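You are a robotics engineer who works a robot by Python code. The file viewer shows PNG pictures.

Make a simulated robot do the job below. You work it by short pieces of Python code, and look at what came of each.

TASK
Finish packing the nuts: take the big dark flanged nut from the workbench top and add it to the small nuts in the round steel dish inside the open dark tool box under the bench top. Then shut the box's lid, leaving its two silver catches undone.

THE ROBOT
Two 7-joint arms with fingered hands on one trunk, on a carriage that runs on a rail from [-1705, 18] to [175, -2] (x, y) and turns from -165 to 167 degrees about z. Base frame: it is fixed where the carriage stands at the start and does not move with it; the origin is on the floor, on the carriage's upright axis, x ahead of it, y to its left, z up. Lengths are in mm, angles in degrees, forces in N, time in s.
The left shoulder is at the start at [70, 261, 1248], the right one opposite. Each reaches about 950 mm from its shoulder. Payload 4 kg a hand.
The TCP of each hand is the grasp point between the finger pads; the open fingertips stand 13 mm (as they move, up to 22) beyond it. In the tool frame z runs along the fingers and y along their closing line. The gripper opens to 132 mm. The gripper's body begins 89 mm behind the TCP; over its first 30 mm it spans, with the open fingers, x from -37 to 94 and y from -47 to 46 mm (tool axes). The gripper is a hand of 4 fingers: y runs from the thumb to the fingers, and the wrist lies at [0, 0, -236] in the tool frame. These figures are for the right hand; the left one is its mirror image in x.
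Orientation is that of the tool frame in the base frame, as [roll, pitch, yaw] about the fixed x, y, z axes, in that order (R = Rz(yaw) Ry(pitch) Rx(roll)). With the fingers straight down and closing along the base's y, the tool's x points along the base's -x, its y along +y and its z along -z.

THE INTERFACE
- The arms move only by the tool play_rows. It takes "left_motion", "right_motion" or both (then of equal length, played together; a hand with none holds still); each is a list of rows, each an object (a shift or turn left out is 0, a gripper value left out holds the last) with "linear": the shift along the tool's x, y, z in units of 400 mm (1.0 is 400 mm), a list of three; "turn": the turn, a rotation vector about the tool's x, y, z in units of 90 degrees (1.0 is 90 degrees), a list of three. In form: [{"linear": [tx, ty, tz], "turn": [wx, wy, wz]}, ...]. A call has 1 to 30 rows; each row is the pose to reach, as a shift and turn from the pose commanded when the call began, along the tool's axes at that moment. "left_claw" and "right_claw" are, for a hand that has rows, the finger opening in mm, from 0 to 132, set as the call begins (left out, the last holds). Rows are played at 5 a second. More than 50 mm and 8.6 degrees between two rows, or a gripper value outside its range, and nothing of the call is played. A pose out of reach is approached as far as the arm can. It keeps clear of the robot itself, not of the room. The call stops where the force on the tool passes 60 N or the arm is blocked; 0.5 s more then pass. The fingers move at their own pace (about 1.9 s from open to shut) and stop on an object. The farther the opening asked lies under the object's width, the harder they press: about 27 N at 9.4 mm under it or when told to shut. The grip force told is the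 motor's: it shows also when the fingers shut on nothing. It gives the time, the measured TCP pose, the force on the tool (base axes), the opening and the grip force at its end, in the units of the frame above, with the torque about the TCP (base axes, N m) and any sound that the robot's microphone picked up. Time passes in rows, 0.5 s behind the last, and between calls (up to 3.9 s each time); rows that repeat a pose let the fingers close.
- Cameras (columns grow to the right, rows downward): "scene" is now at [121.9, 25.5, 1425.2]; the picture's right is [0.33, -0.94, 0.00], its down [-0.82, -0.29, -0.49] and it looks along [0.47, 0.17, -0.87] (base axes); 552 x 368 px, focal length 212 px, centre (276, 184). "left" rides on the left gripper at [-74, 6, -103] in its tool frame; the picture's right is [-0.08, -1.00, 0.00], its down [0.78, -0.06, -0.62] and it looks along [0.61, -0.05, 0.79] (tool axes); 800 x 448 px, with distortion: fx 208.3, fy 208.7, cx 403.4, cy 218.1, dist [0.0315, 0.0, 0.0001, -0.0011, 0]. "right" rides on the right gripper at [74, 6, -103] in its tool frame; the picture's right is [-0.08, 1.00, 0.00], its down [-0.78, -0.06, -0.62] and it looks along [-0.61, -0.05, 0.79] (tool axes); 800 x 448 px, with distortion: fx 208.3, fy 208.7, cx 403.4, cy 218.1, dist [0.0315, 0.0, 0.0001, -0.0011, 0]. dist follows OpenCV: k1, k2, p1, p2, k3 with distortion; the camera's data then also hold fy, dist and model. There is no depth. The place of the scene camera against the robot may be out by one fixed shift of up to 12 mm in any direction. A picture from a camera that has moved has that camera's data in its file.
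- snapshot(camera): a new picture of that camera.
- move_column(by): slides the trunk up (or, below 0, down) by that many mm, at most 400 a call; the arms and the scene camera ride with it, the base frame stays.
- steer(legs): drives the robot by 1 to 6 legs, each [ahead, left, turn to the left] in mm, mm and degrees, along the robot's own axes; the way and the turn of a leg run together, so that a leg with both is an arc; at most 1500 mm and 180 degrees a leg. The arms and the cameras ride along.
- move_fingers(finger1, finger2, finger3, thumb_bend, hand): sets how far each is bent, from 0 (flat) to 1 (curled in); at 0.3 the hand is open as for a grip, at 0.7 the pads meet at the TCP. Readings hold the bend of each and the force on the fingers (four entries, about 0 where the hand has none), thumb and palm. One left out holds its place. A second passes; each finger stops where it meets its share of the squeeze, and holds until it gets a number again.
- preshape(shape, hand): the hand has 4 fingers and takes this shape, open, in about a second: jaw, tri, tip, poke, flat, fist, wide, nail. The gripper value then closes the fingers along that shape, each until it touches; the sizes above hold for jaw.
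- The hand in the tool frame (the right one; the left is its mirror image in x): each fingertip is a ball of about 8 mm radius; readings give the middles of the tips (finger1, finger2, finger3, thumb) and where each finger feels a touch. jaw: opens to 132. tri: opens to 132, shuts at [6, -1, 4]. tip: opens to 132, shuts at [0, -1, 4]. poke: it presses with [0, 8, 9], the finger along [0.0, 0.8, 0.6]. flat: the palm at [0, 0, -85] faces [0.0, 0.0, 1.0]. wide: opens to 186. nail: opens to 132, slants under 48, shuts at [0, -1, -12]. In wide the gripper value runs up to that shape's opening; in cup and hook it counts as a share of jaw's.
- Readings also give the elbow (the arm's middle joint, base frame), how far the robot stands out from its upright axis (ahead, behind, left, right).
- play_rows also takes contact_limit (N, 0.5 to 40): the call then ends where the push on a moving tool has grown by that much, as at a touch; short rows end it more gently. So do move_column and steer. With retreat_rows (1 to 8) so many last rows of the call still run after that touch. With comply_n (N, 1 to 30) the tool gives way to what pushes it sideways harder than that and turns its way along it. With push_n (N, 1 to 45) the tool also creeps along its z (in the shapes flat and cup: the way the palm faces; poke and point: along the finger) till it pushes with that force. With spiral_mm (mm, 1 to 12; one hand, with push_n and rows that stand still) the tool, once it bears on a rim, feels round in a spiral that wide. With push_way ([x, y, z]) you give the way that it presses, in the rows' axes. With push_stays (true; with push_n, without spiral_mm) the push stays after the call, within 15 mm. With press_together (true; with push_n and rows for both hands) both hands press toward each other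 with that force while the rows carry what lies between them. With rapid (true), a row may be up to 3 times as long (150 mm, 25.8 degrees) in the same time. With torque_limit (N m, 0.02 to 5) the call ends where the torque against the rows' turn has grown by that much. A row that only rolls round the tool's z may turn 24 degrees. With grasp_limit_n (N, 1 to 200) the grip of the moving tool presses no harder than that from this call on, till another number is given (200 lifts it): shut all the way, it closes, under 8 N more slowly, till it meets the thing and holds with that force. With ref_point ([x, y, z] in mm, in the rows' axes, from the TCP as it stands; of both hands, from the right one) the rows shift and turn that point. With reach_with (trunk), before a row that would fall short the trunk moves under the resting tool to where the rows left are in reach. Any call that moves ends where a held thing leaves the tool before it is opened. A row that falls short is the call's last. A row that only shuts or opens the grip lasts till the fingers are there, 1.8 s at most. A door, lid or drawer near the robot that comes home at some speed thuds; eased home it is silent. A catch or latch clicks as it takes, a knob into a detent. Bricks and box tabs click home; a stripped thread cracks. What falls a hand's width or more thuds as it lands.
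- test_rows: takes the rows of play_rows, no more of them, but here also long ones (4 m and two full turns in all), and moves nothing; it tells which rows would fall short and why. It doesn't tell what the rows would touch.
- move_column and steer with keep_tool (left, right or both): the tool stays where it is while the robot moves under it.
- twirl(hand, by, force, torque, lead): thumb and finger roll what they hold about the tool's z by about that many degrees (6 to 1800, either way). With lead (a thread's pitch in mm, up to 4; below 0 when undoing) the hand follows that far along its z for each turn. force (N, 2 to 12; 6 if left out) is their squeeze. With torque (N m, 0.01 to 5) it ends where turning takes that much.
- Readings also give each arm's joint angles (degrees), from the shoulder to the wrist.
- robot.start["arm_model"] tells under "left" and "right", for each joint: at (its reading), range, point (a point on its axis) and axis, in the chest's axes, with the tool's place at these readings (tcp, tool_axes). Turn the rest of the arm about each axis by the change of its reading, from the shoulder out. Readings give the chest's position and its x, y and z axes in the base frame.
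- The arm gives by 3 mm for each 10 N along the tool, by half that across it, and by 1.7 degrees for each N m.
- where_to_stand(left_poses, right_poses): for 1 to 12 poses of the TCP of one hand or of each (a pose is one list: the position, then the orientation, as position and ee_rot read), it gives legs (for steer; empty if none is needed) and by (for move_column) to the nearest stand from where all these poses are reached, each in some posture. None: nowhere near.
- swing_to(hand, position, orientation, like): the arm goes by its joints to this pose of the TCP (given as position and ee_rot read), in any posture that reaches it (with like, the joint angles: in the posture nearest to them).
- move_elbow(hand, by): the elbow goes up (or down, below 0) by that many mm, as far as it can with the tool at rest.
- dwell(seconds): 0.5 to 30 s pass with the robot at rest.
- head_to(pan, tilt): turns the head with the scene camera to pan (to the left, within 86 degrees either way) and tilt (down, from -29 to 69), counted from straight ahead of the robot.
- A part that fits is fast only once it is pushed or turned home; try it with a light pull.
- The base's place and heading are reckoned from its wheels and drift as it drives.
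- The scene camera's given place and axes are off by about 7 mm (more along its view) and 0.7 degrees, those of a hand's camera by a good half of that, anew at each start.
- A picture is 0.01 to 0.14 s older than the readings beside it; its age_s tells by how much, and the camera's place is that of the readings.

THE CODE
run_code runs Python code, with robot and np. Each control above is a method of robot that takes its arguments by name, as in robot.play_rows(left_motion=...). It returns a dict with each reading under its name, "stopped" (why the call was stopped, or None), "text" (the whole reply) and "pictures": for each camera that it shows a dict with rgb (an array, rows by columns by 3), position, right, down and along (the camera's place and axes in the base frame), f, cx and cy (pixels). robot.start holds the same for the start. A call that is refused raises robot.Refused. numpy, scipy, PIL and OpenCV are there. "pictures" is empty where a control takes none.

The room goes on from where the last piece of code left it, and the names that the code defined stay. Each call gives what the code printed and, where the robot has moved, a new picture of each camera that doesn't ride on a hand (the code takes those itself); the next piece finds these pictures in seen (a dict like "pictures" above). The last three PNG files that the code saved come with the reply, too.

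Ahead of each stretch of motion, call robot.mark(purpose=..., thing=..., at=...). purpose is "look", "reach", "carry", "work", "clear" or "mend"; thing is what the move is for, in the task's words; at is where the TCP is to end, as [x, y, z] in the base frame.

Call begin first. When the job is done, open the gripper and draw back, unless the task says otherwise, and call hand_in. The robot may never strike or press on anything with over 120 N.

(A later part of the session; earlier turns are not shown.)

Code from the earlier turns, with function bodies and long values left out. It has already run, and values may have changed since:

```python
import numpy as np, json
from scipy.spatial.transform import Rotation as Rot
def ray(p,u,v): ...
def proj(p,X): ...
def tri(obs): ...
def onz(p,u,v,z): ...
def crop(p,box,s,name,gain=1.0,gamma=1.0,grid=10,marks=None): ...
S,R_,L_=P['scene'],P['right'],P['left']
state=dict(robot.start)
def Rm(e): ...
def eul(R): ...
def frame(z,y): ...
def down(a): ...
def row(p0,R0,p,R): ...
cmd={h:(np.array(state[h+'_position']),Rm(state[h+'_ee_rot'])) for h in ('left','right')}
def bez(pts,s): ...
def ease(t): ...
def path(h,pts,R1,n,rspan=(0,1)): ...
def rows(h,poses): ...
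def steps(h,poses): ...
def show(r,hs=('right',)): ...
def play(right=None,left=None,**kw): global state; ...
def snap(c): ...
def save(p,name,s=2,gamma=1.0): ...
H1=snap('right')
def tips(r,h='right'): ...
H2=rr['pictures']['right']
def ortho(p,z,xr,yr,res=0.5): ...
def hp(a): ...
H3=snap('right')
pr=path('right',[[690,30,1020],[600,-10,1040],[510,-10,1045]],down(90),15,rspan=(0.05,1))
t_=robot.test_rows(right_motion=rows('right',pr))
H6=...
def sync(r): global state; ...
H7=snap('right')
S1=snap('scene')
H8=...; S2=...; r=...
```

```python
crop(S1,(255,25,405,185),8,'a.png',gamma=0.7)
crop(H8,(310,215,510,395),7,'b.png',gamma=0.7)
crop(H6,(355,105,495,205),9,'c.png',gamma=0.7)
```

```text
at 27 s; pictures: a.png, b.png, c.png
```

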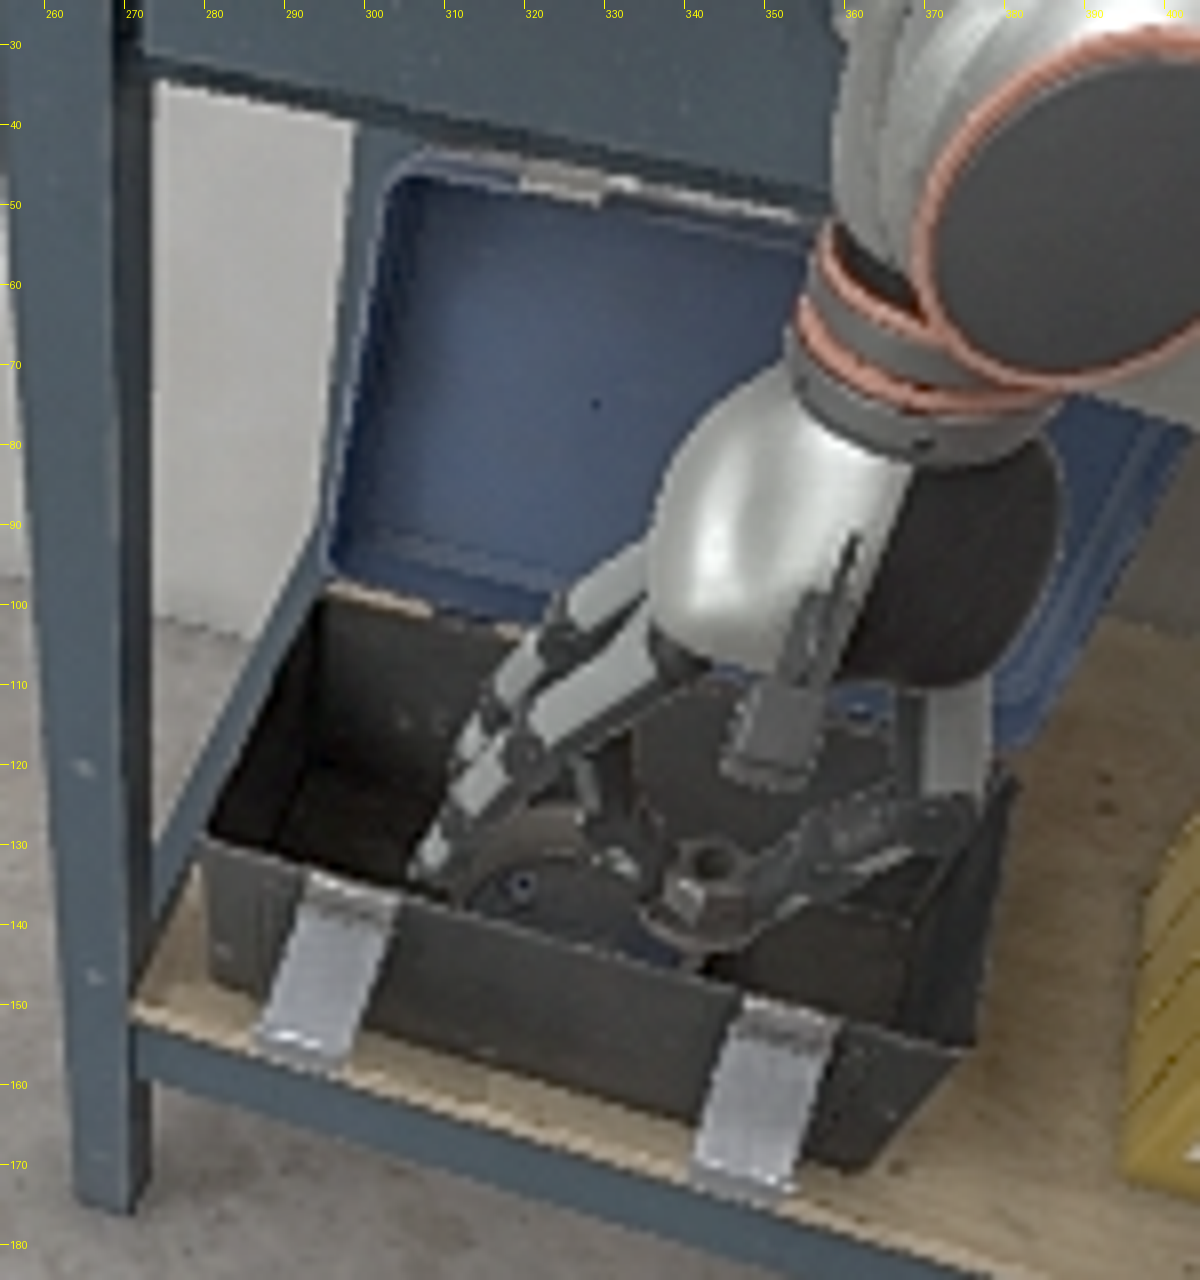

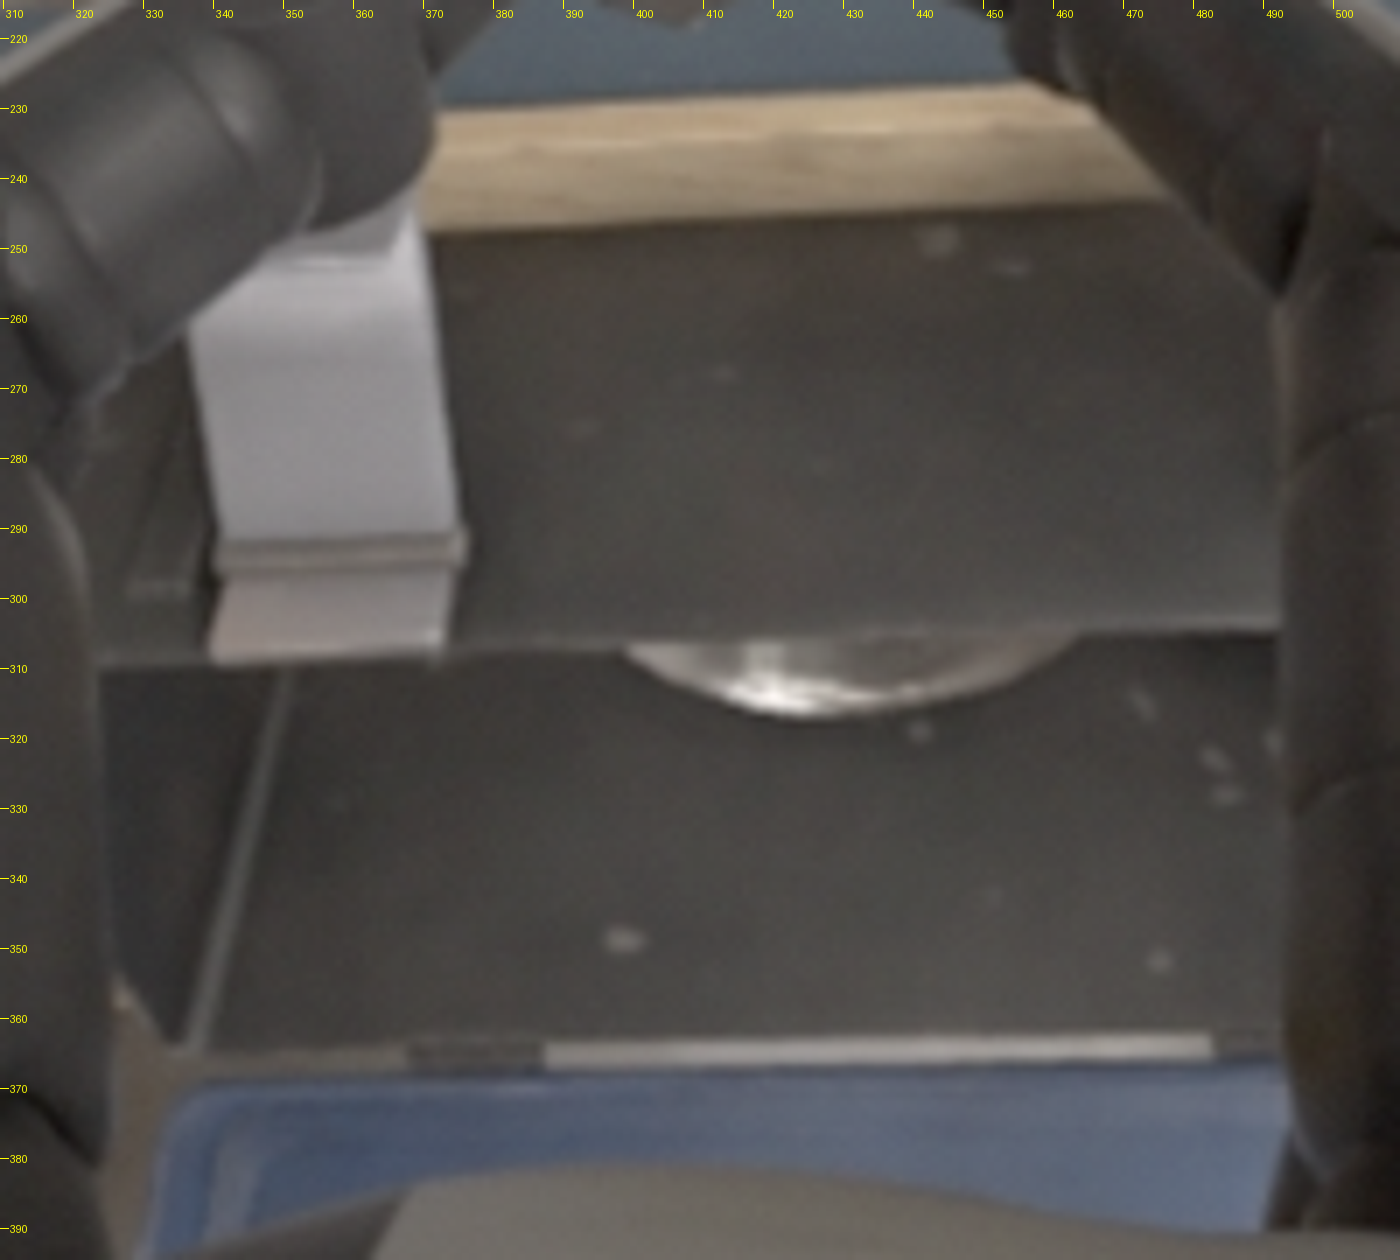

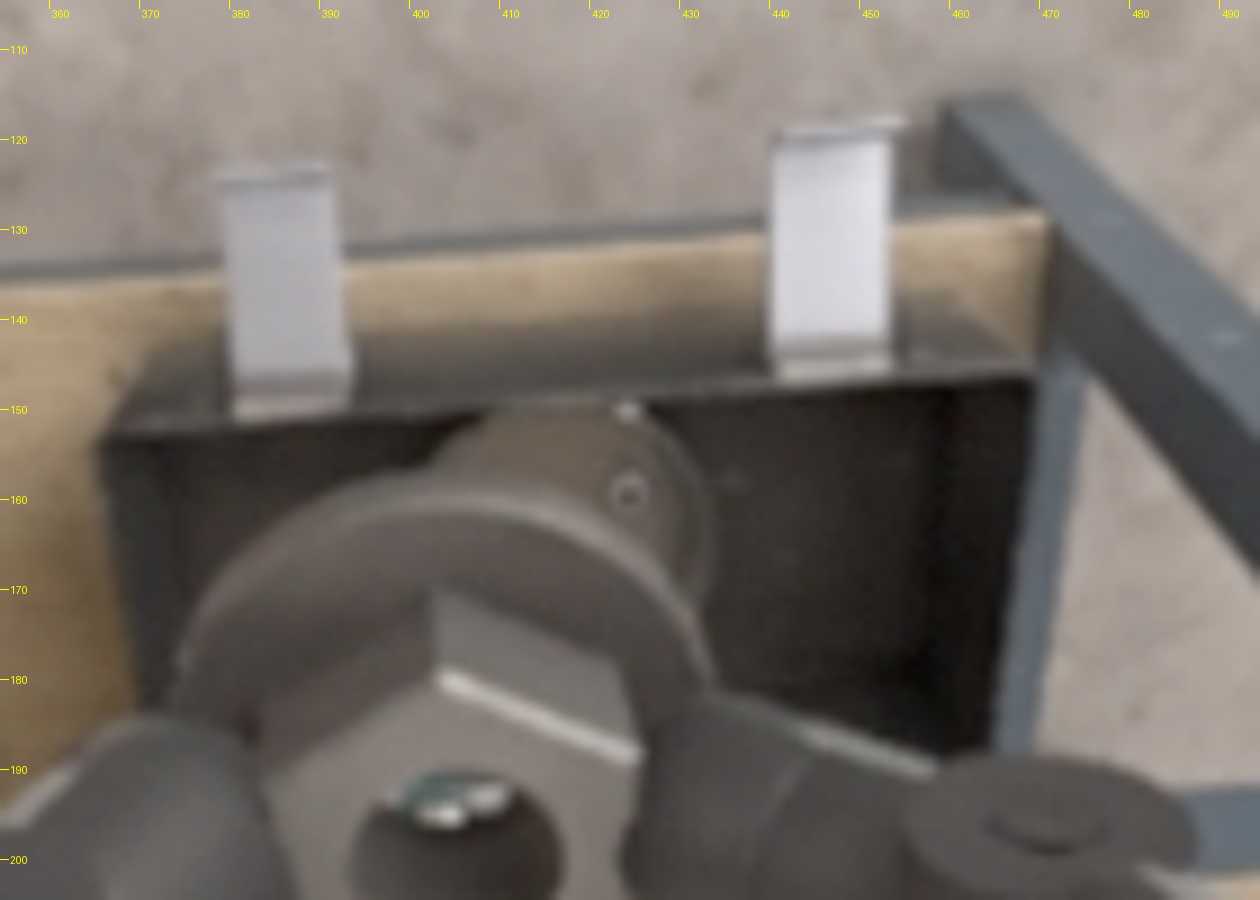

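```python
from scipy.optimize import least_squares
pics=dict(S=S,S1=S1,S2=S2,R=R_,H1=H1,H2=H2,H3=H3,H6=H6,H7=H7,H8=H8)
obs={
'FL':dict(S=(277.7,178.3),S1=(279.8,129),S2=(212.3,195.7),R=(511.5,127.2),H6=(469.5,146),H7=(515.5,207)),
'FR':dict(S=(345,199),S1=(376.3,155.5),S2=(324.5,197.7),R=(416.5,134),H6=(365.5,153)),
'BL':dict(S=(289,152.7),S1=(294.3,99),S2=(224.3,165.7)),
'BR':dict(S=(351.3,169.7),S1=(381.5,121.5),H7=(356,271.5),H8=(335,364.3)),
'FLb':dict(S=(278.5,187.7),S1=(280.5,147),S2=(219.3,219),H7=(492,182.3)),
'FRb':dict(S=(338,207),S1=(362,171),S2=(318.8,220.7)),
'shelfFL':dict(S=(271.5,190),S1=(271,150.5),S2=(208.3,226.5),R=(509.5,112.5),H6=(470.5,128.5),H7=(509.5,170)),
'knot':dict(S=(341.2,206.5),S1=(366.5,170.3),S2=(322.3,218.6),R=(413,130),H6=(367.3,146.3)),
'wspot1':dict(H7=(400.2,263.3),H8=(398.7,348.7)),
'wspot2':dict(H7=(453.5,263.3),H8=(475.2,351.8),S2=(251,169.5)),
'wspot3':dict(H7=(430.5,247),H8=(441,319)),
'hingeR':dict(H7=(386,273),H8=(377.3,365.3),S1=(362,113.7)),
'hingeL':dict(H7=(465.7,269.8),S2=(244,165),S1=(312.3,101.7)),
'snut1':dict(H7=(434.3,224.2),H6=(424.3,159.3),R=(463.7,148.7),S1=(320,135)),
'snut2':dict(H7=(434.6,213),H6=(424.2,150),R=(464,141.5)),
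'catchRbase':dict(S=(329.3,195.3),S1=(353.5,150.2),H8=(356,308),H6=(386.8,150.8),R=(436.3,131.5)),
'catchLbase':dict(S=(291.3,182.7),S1=(298.8,135),S2=(236,196.5),H6=(447,146.5),R=(491.5,127.7)),
'catchLtip':dict(S1=(292,155),S2=(233,220),H6=(447.5,119),H7=(479,164.7),R=(493.5,102.5)),
'keeperL':dict(S1=(324.7,47.5),S2=(241,112),H7=(486.5,365.3)),
'keeperR':dict(S2=(299,112.3),H7=(381.8,367.2)),
'tab':dict(S2=(270.5,112.3),H7=(433,365.7)),
'lidspot':dict(S2=(294,117.7),H7=(391.5,355.5)),
'liddot':dict(S1=(329,75),H7=(457,317.3)),
'lidTR':dict(S2=(320.3,114.3),H7=(345,364.7)),
'lidTL':dict(S2=(220.7,113.3),S1=(303.5,45.3)),
'apronL':dict(S1=(273.7,34.3),S2=(179.3,85.5)),
'legspot':dict(S1=(265,120.3),S2=(191.3,189),H6=(490.7,142),S=(267,174)),
'nutspot':dict(H1=(425.5,150.8),H2=(437.5,169.5),S=(312.2,121.8)),
'nuthole':dict(H1=(398.8,152.9),H2=(404,181),H3=(398.4,204.7),S=(316.8,112.9)),
'bolt':dict(H1=(368.5,215),H2=(382,253.7),S=(301.7,100.2)),
'spot':dict(S=(381,143.2),R=(443,179)),
}
fixed=[]
# fingertips seen in H3 against their readings
p3,R3=np.array([689.7,81.7,914.8]),Rm([-179.7,0.1,-101.4])
fixed+=[('H3',p3+R3@np.array([0,-30.6,4]),(352.5,200.3),1.5),('H3',p3+R3@np.array([-0.6,27.7,5.1]),(453,195),1.5)]
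def adj(p,c,extra=None):
    M=np.column_stack([p['right'],p['down'],p['along']])
    q=dict(p); q['position']=np.array(p['position'])+M@c[:3]
    M=M@Rot.from_rotvec(np.radians(c[3:6])).as_matrix()
    if extra is not None:
        q['position']=q['position']+extra[:3]; M=Rot.from_rotvec(np.radians(extra[3:6])).as_matrix()@M
    q['right'],q['down'],q['along']=M.T
    return q
def bundle():
    names=list(obs); pn=list(pics)
    X0=np.array([tri([(pics[k],*uv) for k,uv in obs[n].items()])[0] for n in names])
    def unpack(x):
        cs,ch,sh=x[:6],x[6:12],x[12:15]; ex=x[15:15+6*len(pn)].reshape(-1,6); X=x[15+6*len(pn):].reshape(-1,3)
        Q={}
        for k,e in zip(pn,ex):
            e=e.copy()
            if k[0]=='S': e[:3]+=sh
            Q[k]=adj(pics[k],cs if k[0]=='S' else ch,e)
        return cs,ch,sh,ex,X,Q
    def res(x):
        cs,ch,sh,ex,X,Q=unpack(x); o=[]
        for n,Xi in zip(names,X):
            for k,uv in obs[n].items(): o+=list((proj(Q[k],Xi)-uv)/0.5)
        for k,Xi,uv,s in fixed: o+=list((proj(Q[k],Xi)-uv)/s)
        o.append((X[names.index('nutspot')][2]-901)/1.0)
        o+=list(cs/[5,5,7,.6,.6,.6])+list(ch/[3,3,4,.4,.4,.4])+list(sh/5)+list((ex/[1,1,1,.15,.15,.15]).ravel())
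        return np.array(o)
    s=least_squares(res,np.r_[np.zeros(15+6*len(pn)),X0.ravel()],loss='soft_l1')
    cs,ch,sh,ex,X,Q=unpack(s.x)
    print('scene',cs.round(2),sh.round(1),'hand',ch.round(2))
    for n,Xi in zip(names,X): print(n,Xi.round(1),[round(float(np.linalg.norm(proj(Q[k],Xi)-uv)),1) for k,uv in obs[n].items()])
    return cs,ch,sh,dict(zip(names,X)),Q
cs,ch,sh,X,Q=bundle()
```

```text
scene [-0.37  0.61 -2.66 -0.42  0.41 -0.26] [-0.5  2.3 -1.8] hand [-1.44  2.82  5.21 -0.07  0.21 -0.24]
FL [719.2 217.9 372.7] [0.4, 0.1, 0.1, 0.2, 0.4, 0.2]
FR [ 717.  -171.8  369.5] [0.4, 1.2, 0.4, 0.2, 0.4]
BL [911.3 213.6 376.1] [0.2, 0.2, 0.1]
BR [ 916.7 -174.9  368. ] [1.1, 0.9, 0.2, 0.2]
FLb [724.8 212.1 250.3] [0.3, 0.3, 0.6, 0.8]
FRb [ 719.2 -165.2  251.8] [0.1, 0.4, 0.3]
shelfFL [693.9 249.1 246.6] [0.1, 0.0, 0.3, 0.6, 0.2, 0.1]
knot [ 731.8 -182.6  249.7] [0.3, 0.1, 0.1, 0.2, 0.1]
wspot1 [917.9 -48.8 344.9] [0.1, 0.1]
wspot2 [918.3 103.8 354. ] [0.1, 0.1, 0.1]
wspot3 [913.7  45.4 290. ] [0.2, 0.2]
hingeR [928.4 -91.4 369. ] [0.3, 0.3, 0.3]
hingeL [925.1 133.6 372.8] [0.1, 0.2, 0.1]
snut1 [822.5  55.4 289.9] [0.2, 7.1, 0.4, 0.2]
snut2 [792.7  56.7 277.5] [0.2, 8.6, 0.5]
catchRbase [712.9 -88.9 370.6] [0.5, 0.2, 0.1, 0.4, 0.2]
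catchLbase [714.1 135.1 373.9] [0.1, 0.3, 0.1, 0.2, 0.2]
catchLtip [627.2 134.8 348.2] [0.3, 0.2, 0.3, 0.2, 0.1]
keeperL [978.  133.3 580. ] [0.3, 0.4, 0.1]
keeperR [959.1 -88.1 585.3] [0.1, 0.0]
tab [975.   20.1 580. ] [0.1, 0.0]
lidspot [1003.6  -74.2  548.9] [0.1, 0.1]
liddot [980.   92.8 476.6] [0.1, 0.1]
lidTR [ 974.5 -173.   573.3] [0.1, 0.0]
lidTL [977.8 214.2 573.2] [0.1, 0.1]
apronL [711.8 238.5 727.2] [1.0, 0.6]
legspot [695.6 273.  421. ] [0.4, 0.3, 0.1, 0.3]
nutspot [667.3  86.6 901. ] [0.1, 0.1, 0.2]
nuthole [692.8  79.9 919.3] [0.1, 0.1, 0.1, 0.1]
bolt [731.7 144.1 923.2] [0.1, 0.1, 0.1]
spot [ 647.9 -143.   904.9] [0.1, 0.0]
at 27 s; pictures: none, as the robot has not moved
```

```python
obs['snut1']=dict(H7=(434.3,224.2),R=(463.7,148.7),S1=(320,135))
obs['snut2']=dict(H7=(434.6,213),H6=(424.3,159.3),R=(464,141.5))
import io,contextlib
with contextlib.redirect_stdout(io.StringIO()): cs,ch,sh,X,Q=bundle()
print(X['snut1'].round(1),X['snut2'].round(1),cs.round(2),ch.round(2))
def fitcirc(pts,x0):
    def res(x):
        o=[]
        for k,u,v in pts:
            oo,d=ray(Q[k],u,v); q=oo+d*(x[2]-oo[2])/d[2]; o.append(np.hypot(q[0]-x[0],q[1]-x[1])-x[3])
        return o
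    s=least_squares(res,x0); print(s.x.round(1),np.round(s.fun,1)); return s.x
rim=fitcirc([('H7',396,223),('H7',449.7,220),('H7',421,243.9),('H7',403,237.5),('H7',441,236),('S',301,180),('S',325.2,183),('S',315,170.8),('R',441,149),('R',473.3,143),('R',453,162),('H8',428,316.7),('H8',399,307),('H8',464,305),('S2',251.5,195.5),('S2',262,185.5),('H6',434,164)],[812,22,290,70])
flo=fitcirc([('H7',400.7,218),('H7',420,231),('H7',444.5,216),('H7',407,227),('H7',436,228),('R',469.7,143),('R',455,156.7),('S',313,175),('S1',324,131.3),('H6',430,164)],[812,22,255,55])
def C(p): # corrected picture
    return adj(p,ch) if 'dist' in p else adj(p,cs,np.r_[sh,0,0,0])
# finger joints in the tool frame (side faces at x=+9)
p5,R5=np.array([694.0,78.7,954.5]),Rm([-179.7,0.1,-101.4])
def intool(p,pp,RR,u,v,x):
    o,d=ray(C(p),u,v); o=RR.T@(o-pp); d=RR.T@d; return (o+d*(x-o[0])/d[0]).round(1)
p6,R6=np.array([509.7,-9.6,1044.7]),Rm([-179.8,-0.6,179.6])
for n,u,v,x in (('thumb DIP',345,207,10),('thumb PIP',277,250,11),('f2 DIP',471,197,9),('f2 PIP',524,237,10),('f1 DIP',585,150,32),('f1 PIP',616,191,33)): print(n,intool(H6,p6,R6,u,v,x))
p1,R1=np.array([687.7,76.9,1003.5]),Rm([-180,-0.3,-90.2])
for n,u,v,x in (('open thumb DIP',257,213,10),('open thumb PIP',243,260,11),('open f1 DIP',577,150,32),('open f1 PIP',612,191,33)): print(n,intool(H1,p1,R1,u,v,x))
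```

```text
[826.2  55.8 286.1] [797.2  57.6 272.1] [-0.37  0.63 -2.76 -0.41  0.41 -0.26] [-1.47  2.84  5.25 -0.06  0.22 -0.24]
[815.5  21.8 296.   74.5] [-0.3  0.7  2.7  0.3 -2.4 -1.2  0.9  2.7  1.9 -0.  -3.8 -0.  -3.1  0.4
 -0.3  0.9  0.9]
[809.3  24.4 268.7  61.7] [ 2.  -5.6  0.8 -1.6 -0.7 -0.5 -1.3  5.1  3.8 -2. ]
thumb DIP [ 10.  -29.  -13.2]
thumb PIP [ 11.  -49.4 -42. ]
f2 DIP [ 9.  35.1 -9.6]
f2 PIP [ 10.   46.9 -41.1]
f1 DIP [ 32.   75.6 -15.7]
f1 PIP [ 33.   62.5 -47.7]
open thumb DIP [ 10.  -70.8 -18.6]
open thumb PIP [ 11.  -58.  -49.3]
open f1 DIP [ 32.   65.6 -22.4]
open f1 PIP [ 33.   55.2 -52.1]
at 27 s; pictures: none, as the robot has not moved
```

```python
robot.mark(purpose='carry',thing='big dark flanged nut',at=[823,10,292])
r=robot.steer(legs=[[140,0,0]]); sync(r); show(r); print(r['stands out'])
H9=snap('right'); S3=snap('scene'); save(H9,'a.png',gamma=0.8)
le=np.radians(18)
Rp=frame([0,np.sin(le),-np.cos(le)],[0,1,0])
pr=path('right',[[760,0,420],[823,8,420],[823,8,375]],Rp,10,rspan=(0,0.7))
print(steps('right',pr)); t_=robot.test_rows(right_motion=rows('right',pr+[(np.array([823,10,285.]),Rp)])); print(t_['text'])
```

```text
t 28.1 stopped None
  right position [649.2, -11.1, 424.0]
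  right ee_rot [-179.9, -0.2, 179.6]
  right force [0.5, 0.0, 0.3]
  right wrist_torque [0.01, 0.01, -0.01]
  right grip_width 20.8
  right grip_force 10.0
  right finger forces [0.0, 8.7, 0.1, 0.0, 9.0, 0.0]
  right fingertips [[23.3, 77.4, 4.0], [0.5, 18.3, 5.2], [-23.1, 78.0, 2.9], [0.5, -18.0, 2.7]]
  right joint angles [87.8, 17.2, -82.4, 110.9, 90.7, -97.3, 3.9]
  right elbow [573.6, -342.1, 620.2]
 * right_touch [None, [-0.5, 13.2, 4.8], None, [0.0, -10.6, 3.7]]
  chest [139.3, -1.9, 629.1] base [142.5, -0.8, -0.2]
[550.0, 2056.0, 695.0, 402.0]
(np.float64(26.169808882469837), np.float64(3.4485295374382243))
every row is in reach
right fingertips at the last pose, as now bent (base frame): [[800.0, 84.0, 305.0], [823.0, 28.0, 286.0], [846.0, 85.0, 306.0], [823.0, -7.0, 277.0]]
at 28 s; pictures: scene, a.png
```

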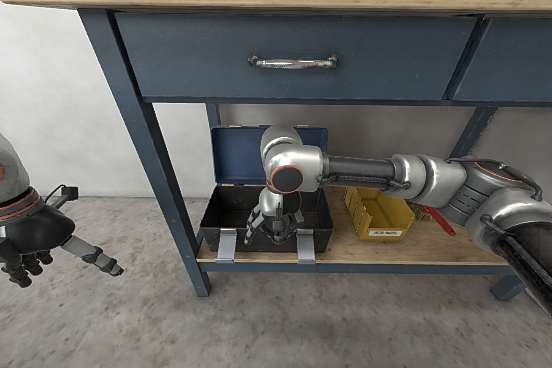

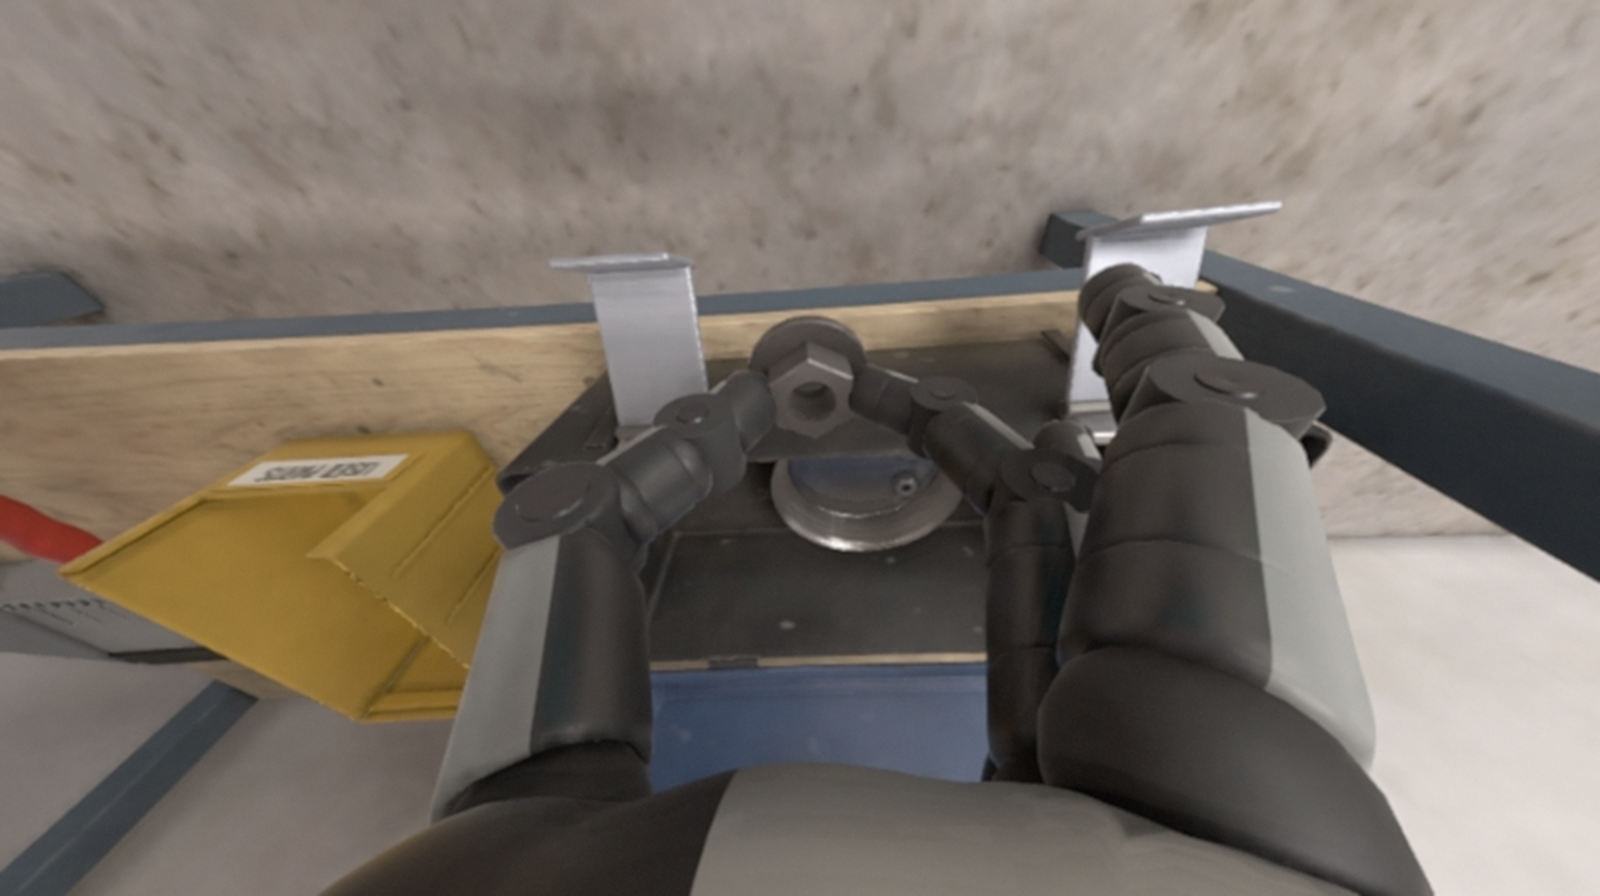

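```python
def edge_v(p,u,v0,v1):
    g=p['rgb'].astype(float).mean(2)[v0:v1,u-2:u+3].mean(1); d=np.diff(g); i=np.abs(d).argmax(); w=np.abs(d[max(i-1,0):i+2]); return v0+0.5+np.average(np.arange(max(i-1,0),max(i-1,0)+len(w)),weights=w)
L=[]
for p,u,v0,v1 in ((S1,285,30,45),(S2,200,80,95),(S3,185,95,112)):
    v=edge_v(p,u,v0,v1); o,d=ray(C(p),u,v); L.append((o,d)); print(v,[(x,round(o[2]+d[2]*(x-o[0])/d[0],1),round(o[1]+d[1]*(x-o[0])/d[0])) for x in (680,700,720,740)])
crop(S3,(190,115,345,275),8,'a.png',gamma=0.7,marks=None)
for n in ('FL','FR','BL','BR','lidTL','lidTR','knot','catchLtip'): print(n,proj(C(S3),X[n]).round(1))
for n in ('wspot1','wspot2','hingeR','knot','snut1'): print(n,proj(C(H9),X[n]).round(1))
crop(H9,(335,215,505,345),8,'b.png',gamma=0.7)
```

```text
36.695230998509686 [(680, np.float64(742.1), 200), (700, np.float64(731.9), 206), (720, np.float64(721.7), 212), (740, np.float64(711.5), 218)]
85.80789877300613 [(680, np.float64(734.3), 176), (700, np.float64(730.1), 182), (720, np.float64(725.9), 189), (740, np.float64(721.8), 195)]
102.6023784901758 [(680, np.float64(735.6), 159), (700, np.float64(730.1), 167), (720, np.float64(724.5), 175), (740, np.float64(718.9), 184)]
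FL [199.9 226.4]
FR [332.5 228. ]
BL [215.8 186.1]
BR [321.5 187.3]
lidTL [210.6 127.1]
lidTR [326.2 128.1]
knot [328.8 249.1]
catchLtip [223.4 259. ]
wspot1 [393.3 311.6]
wspot2 [488.3 313.9]
hingeR [367.1 330.8]
knot [294.  190.6]
snut1 [453.5 243.7]
at 28 s; pictures: a.png, b.png
```

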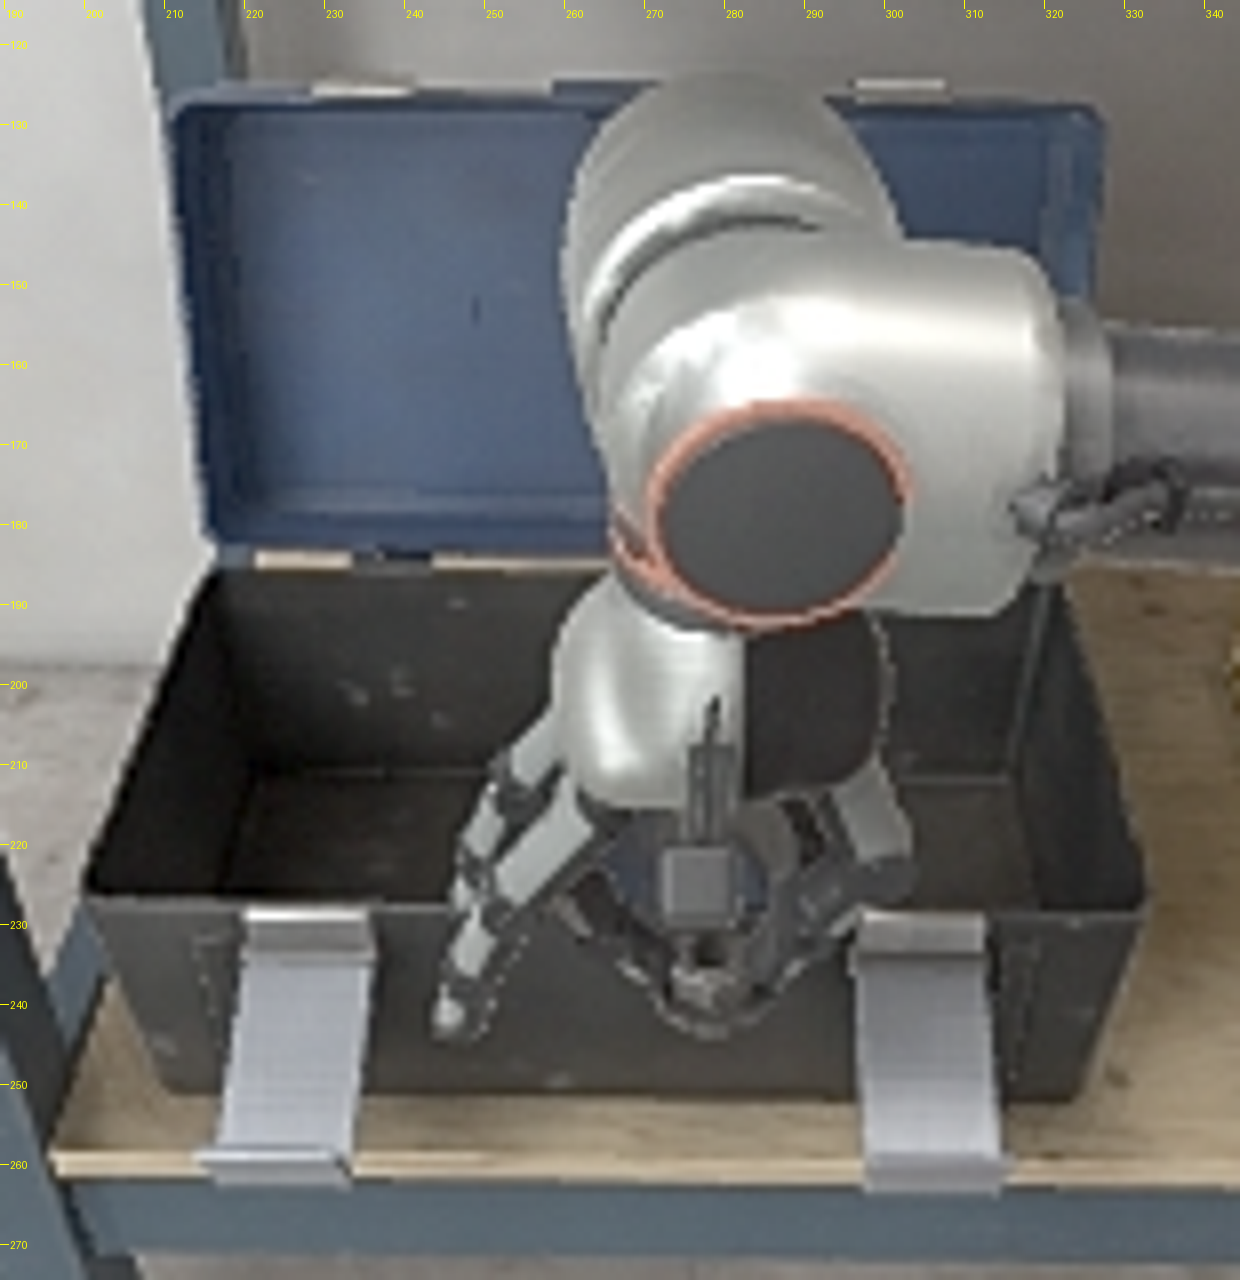

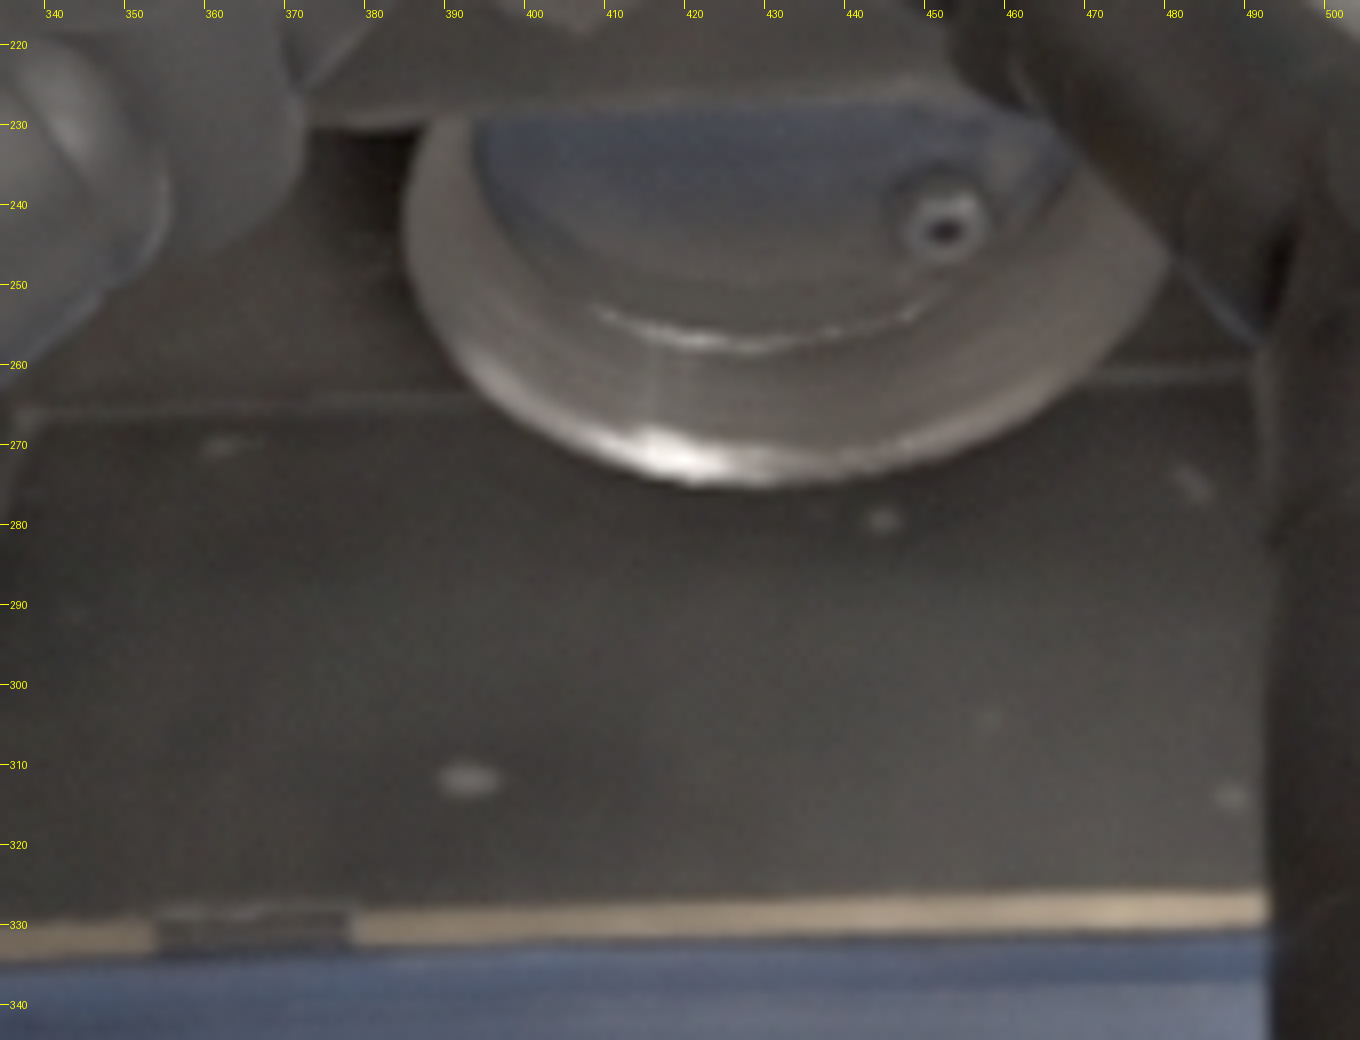

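```python
pr=path('right',[[720,-3,410],[790,5,425],[823,8,410],[823,8,350]],Rp,11,rspan=(0,0.6))
for p,R in pr: print(p.round(),(p-236*R[:,2]).round())
r=play(right=pr); show(r)
H10=snap('right'); S4=snap('scene'); save(H10,'a.png',gamma=0.7); crop(S4,(190,115,345,275),8,'b.png',gamma=0.7)
```

```text
[654. -11. 423.] [655. -13. 659.]
[668.  -9. 421.] [668. -20. 657.]
[691.  -6. 419.] [691. -30. 654.]
[717.  -3. 417.] [717. -42. 650.]
[743.  -1. 416.] [743. -54. 646.]
[768.   2. 414.] [769. -66. 640.]
[793.   5. 407.] [793. -68. 631.]
[813.   7. 391.] [813. -66. 615.]
[821.   8. 369.] [821. -65. 593.]
[823.   8. 355.] [823. -65. 579.]
[823.   8. 350.] [823. -65. 574.]
t 30.7 stopped None
  right position [824.6, 7.4, 348.7]
  right ee_rot [162.1, -0.1, 179.9]
  right force [0.1, 0.4, -0.6]
  right wrist_torque [-0.02, 0.03, 0.01]
  right grip_width 20.9
  right grip_force 9.8
  right finger forces [0.0, 8.4, 0.0, 0.0, 9.0, 0.0]
  right fingertips [[23.3, 77.4, 4.0], [0.5, 18.3, 5.2], [-23.1, 78.0, 2.9], [0.5, -18.0, 2.7]]
  right joint angles [78.8, 10.7, -78.8, 72.2, 85.9, -79.6, -30.7]
  right elbow [575.1, -302.0, 562.4]
 * right_touch [None, [0.2, 12.8, 5.5], None, [0.3, -11.2, 3.7]]
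 * right joints allow a turn about the tool's z of [200.0, -140.0]
  chest [140.4, -1.5, 629.5] base [141.2, -3.1, 0.1]
at 31 s; pictures: scene, a.png, b.png
```

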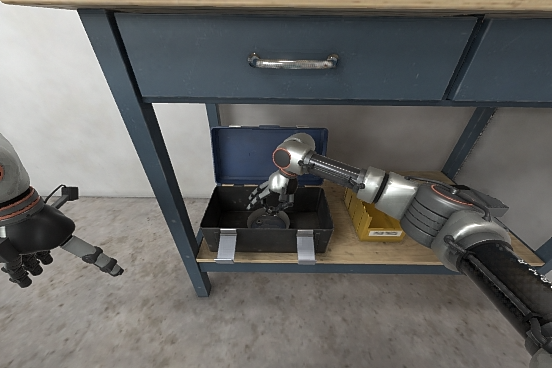

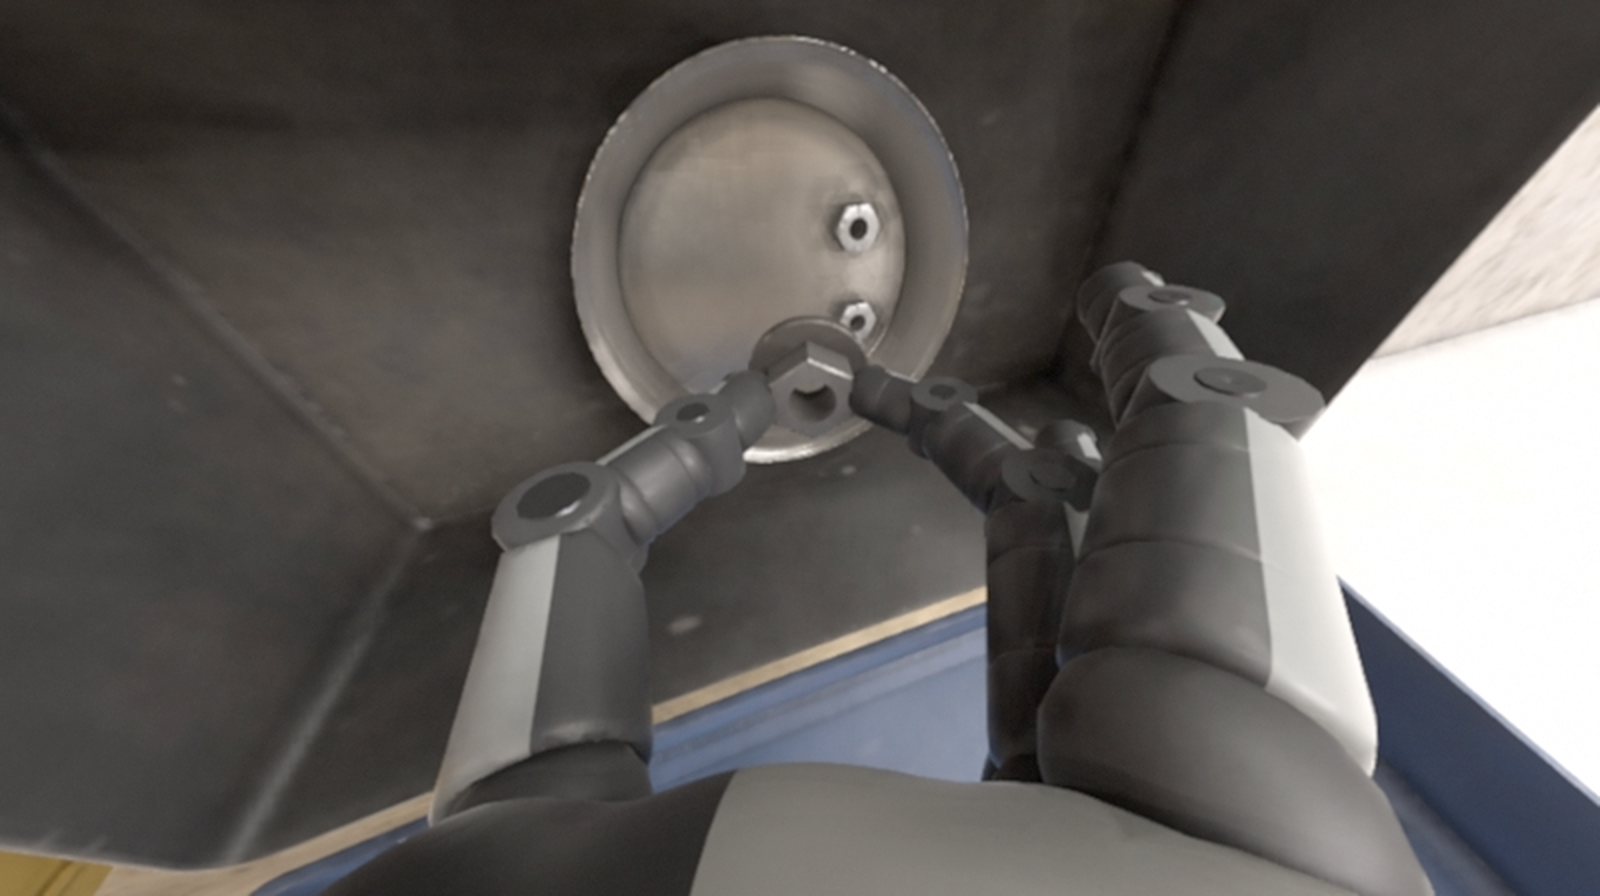

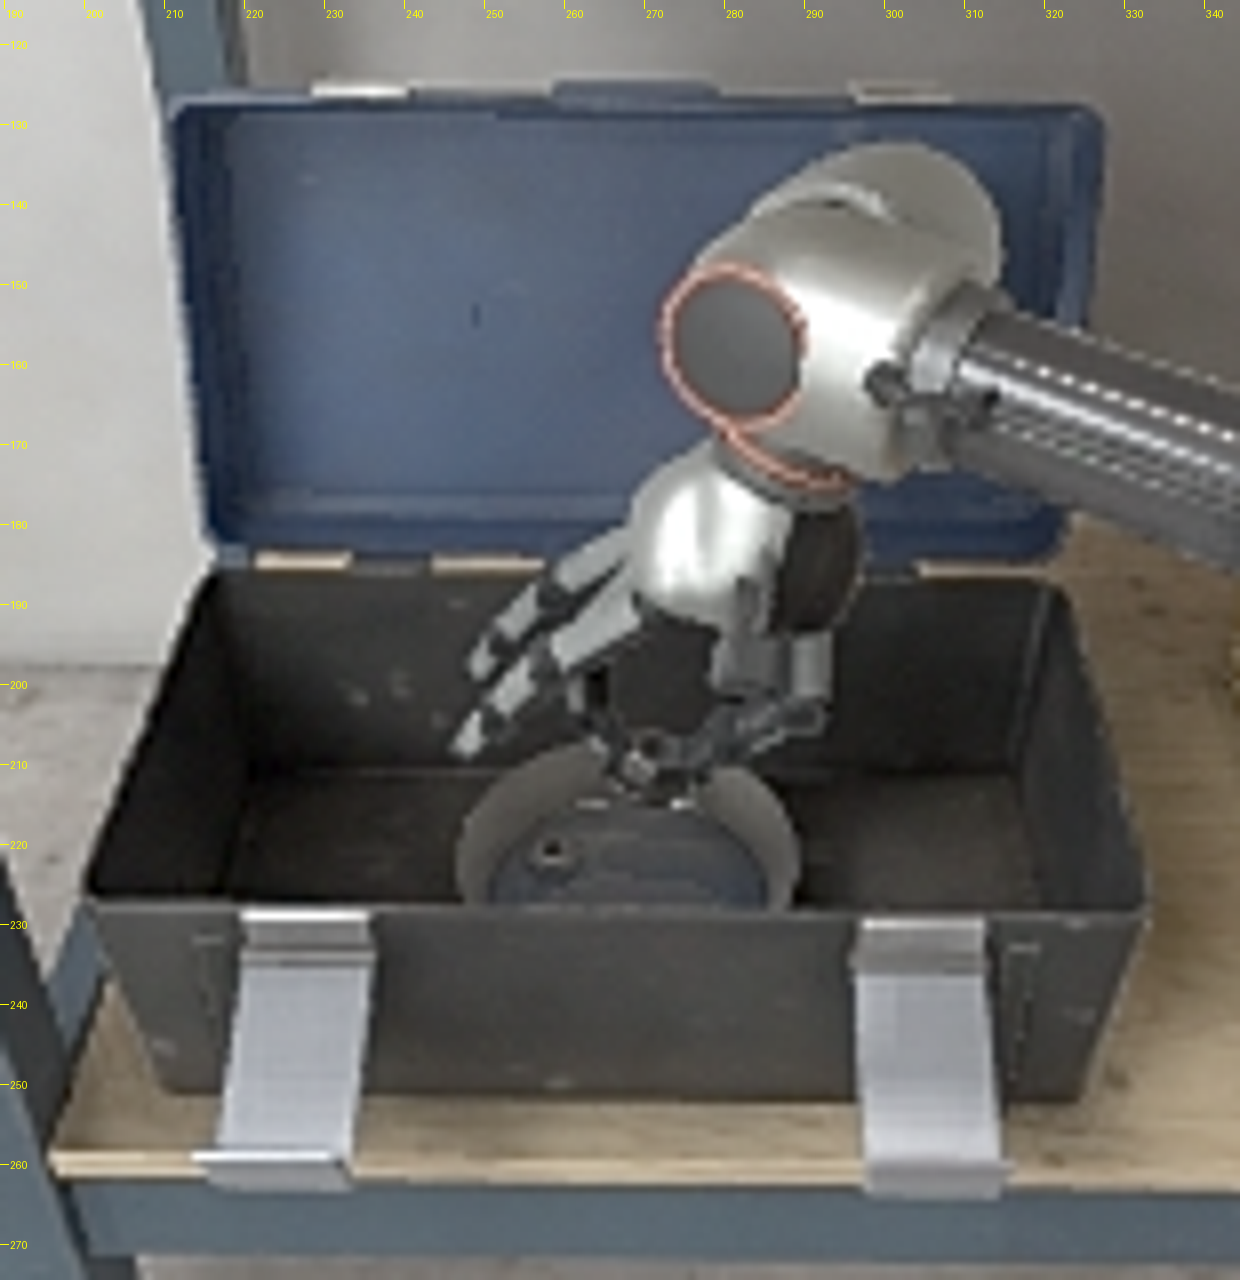

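```python
pics.update(S3=S3,S4=S4,H9=H9,H10=H10)
obs['snut1']=dict(H7=(434.3,224.2),S1=(320,135),H9=(452.7,243.2),S4=(258.5,221),H10=(428.7,160.7))
obs['snut2']=dict(H7=(434.6,213),H6=(424.3,159.3),R=(464,141.5),H10=(429.3,114.2))
obs['wspot1'].update(H9=(393,312),H10=(341.5,312))
obs['wspot2'].update(H9=(488.3,314),S3=(246.7,189.7))
obs['wspot3'].update(H9=(444.7,279.5),H10=(423.7,235))
obs['FL'].update(S4=(199.8,226.8)); obs['FR'].update(S4=(332.7,228.3)); obs['BL'].update(S4=(215.7,185.5)); obs['BR'].update(S4=(322,187.3))
obs['knot'].update(S4=(329,249.3),H9=(296,190.5))
obs['tab'].update(S4=(269,125.3)); obs['keeperL'].update(S4=(234.5,125.7)); obs['keeperR'].update(S4=(302,126))
obs['lidTL'].update(S4=(211,127.3)); obs['lidTR'].update(S4=(326.7,128)); obs['liddot'].update(S4=(249,153.7))
obs['hingeR'].update(H9=(366,331)); obs['hingeL'].update(S4=(238.3,184))
cs,ch,sh,X,Q=bundle()
rim=fitcirc([('H10',285,133),('H10',484.5,112),('H10',386,17.5),('H10',385,231.5),('H10',320,45),('H10',455,45),('H10',300,182),('H10',460,192),('H9',384.7,243),('H9',430,275.5),('H9',466,264),('H9',400,267.5),('H7',396,223),('H7',449.7,220),('H7',421,243.9),('S4',246.3,221),('S4',289.7,223),('S4',262,207.7)],[812,22,290,70])
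flo=fitcirc([('H10',310,128),('H10',452.5,120),('H10',382,48.5),('H10',330,70),('H10',435,72),('H10',322,175),('H10',440,170),('H9',393.3,233),('H9',428,254.5),('H9',468,237),('S4',250.5,225),('S4',285.3,226)],[812,22,255,55])
```

```text
scene [-0.44  0.92 -2.86 -0.4   0.45 -0.17] [-0.3  2.8 -2.4] hand [-1.19  2.74  5.52 -0.06  0.16 -0.23]
FL [720.1 218.2 371.5] [0.3, 0.1, 0.2, 0.3, 0.3, 0.2, 0.2]
FR [ 717.7 -172.1  367.5] [0.4, 1.3, 0.3, 0.1, 0.4, 0.1]
BL [911.  213.2 377.3] [0.2, 0.3, 0.2, 0.5]
BR [ 915.6 -175.3  368.4] [1.2, 0.9, 0.2, 0.2, 0.2]
FLb [725.6 212.3 249.4] [0.3, 0.3, 0.7, 0.9]
FRb [ 720.  -165.5  249.9] [0.0, 0.4, 0.3]
shelfFL [694.6 249.3 245.7] [0.2, 0.0, 0.3, 0.5, 0.1, 0.2]
knot [ 734.  -183.2  244.9] [0.3, 0.1, 0.4, 0.1, 0.4, 0.2, 0.2]
wspot1 [915.8 -49.5 345.9] [0.1, 0.2, 0.2, 0.1]
wspot2 [918.1 103.2 353.8] [0.2, 0.1, 0.1, 0.1, 0.1]
wspot3 [913.6  44.4 289.8] [0.1, 0.2, 0.0, 0.1]
hingeR [926.6 -92.3 369.6] [0.5, 0.1, 0.4, 0.3]
hingeL [926.7 133.5 372. ] [0.1, 0.3, 0.2, 0.6]
snut1 [837.2  57.1 273.3] [0.1, 0.1, 0.1, 0.2, 0.0]
snut2 [797.8  57.8 272.3] [0.3, 0.0, 0.4, 0.1]
catchRbase [712.9 -89.3 370.4] [0.6, 0.2, 0.2, 0.3, 0.1]
catchLbase [714.8 135.1 372.9] [0.2, 0.3, 0.2, 0.1, 0.1]
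catchLtip [627.8 135.  347.2] [0.2, 0.2, 0.3, 0.2, 0.2]
keeperL [978.2 132.8 579.4] [0.3, 0.3, 0.2, 0.4]
keeperR [971.3 -90.7 581. ] [0.1, 0.0, 0.1]
tab [998.   20.  572.5] [0.2, 0.2, 0.3]
lidspot [1007.9  -75.5  546.9] [0.1, 0.0]
liddot [980.7  92.4 475.4] [0.2, 0.2, 0.8]
lidTR [ 981.  -175.8  570.7] [0.1, 0.0, 0.1]
lidTL [980.  213.7 572. ] [0.2, 0.2, 0.1]
apronL [712.1 238.1 726.9] [1.0, 0.6]
legspot [695.6 272.8 421.1] [0.5, 0.3, 0.2, 0.3]
nutspot [667.3  86.6 901. ] [0.1, 0.1, 0.2]
nuthole [692.7  79.9 919.2] [0.1, 0.1, 0.0, 0.1]
bolt [731.6 144.  923.1] [0.1, 0.1, 0.1]
spot [ 648.5 -143.   904. ] [0.2, 0.1]
[817.7  22.1 293.8  75.5] [-0.   0.2 -0.2  0.1  0.3 -0.2 -1.2  1.2 -0.1  1.3 -1.   0.3 -0.3 -0.5
  1.3  1.2  0.9 -3.1]
[820.9  25.  251.1  67.5] [-1.1 -0.1 -0.6  0.4  0.6  1.4  1.   0.9 -1.1  1.2 -1.7 -0.7]
at 31 s; pictures: none, as the robot has not moved
```

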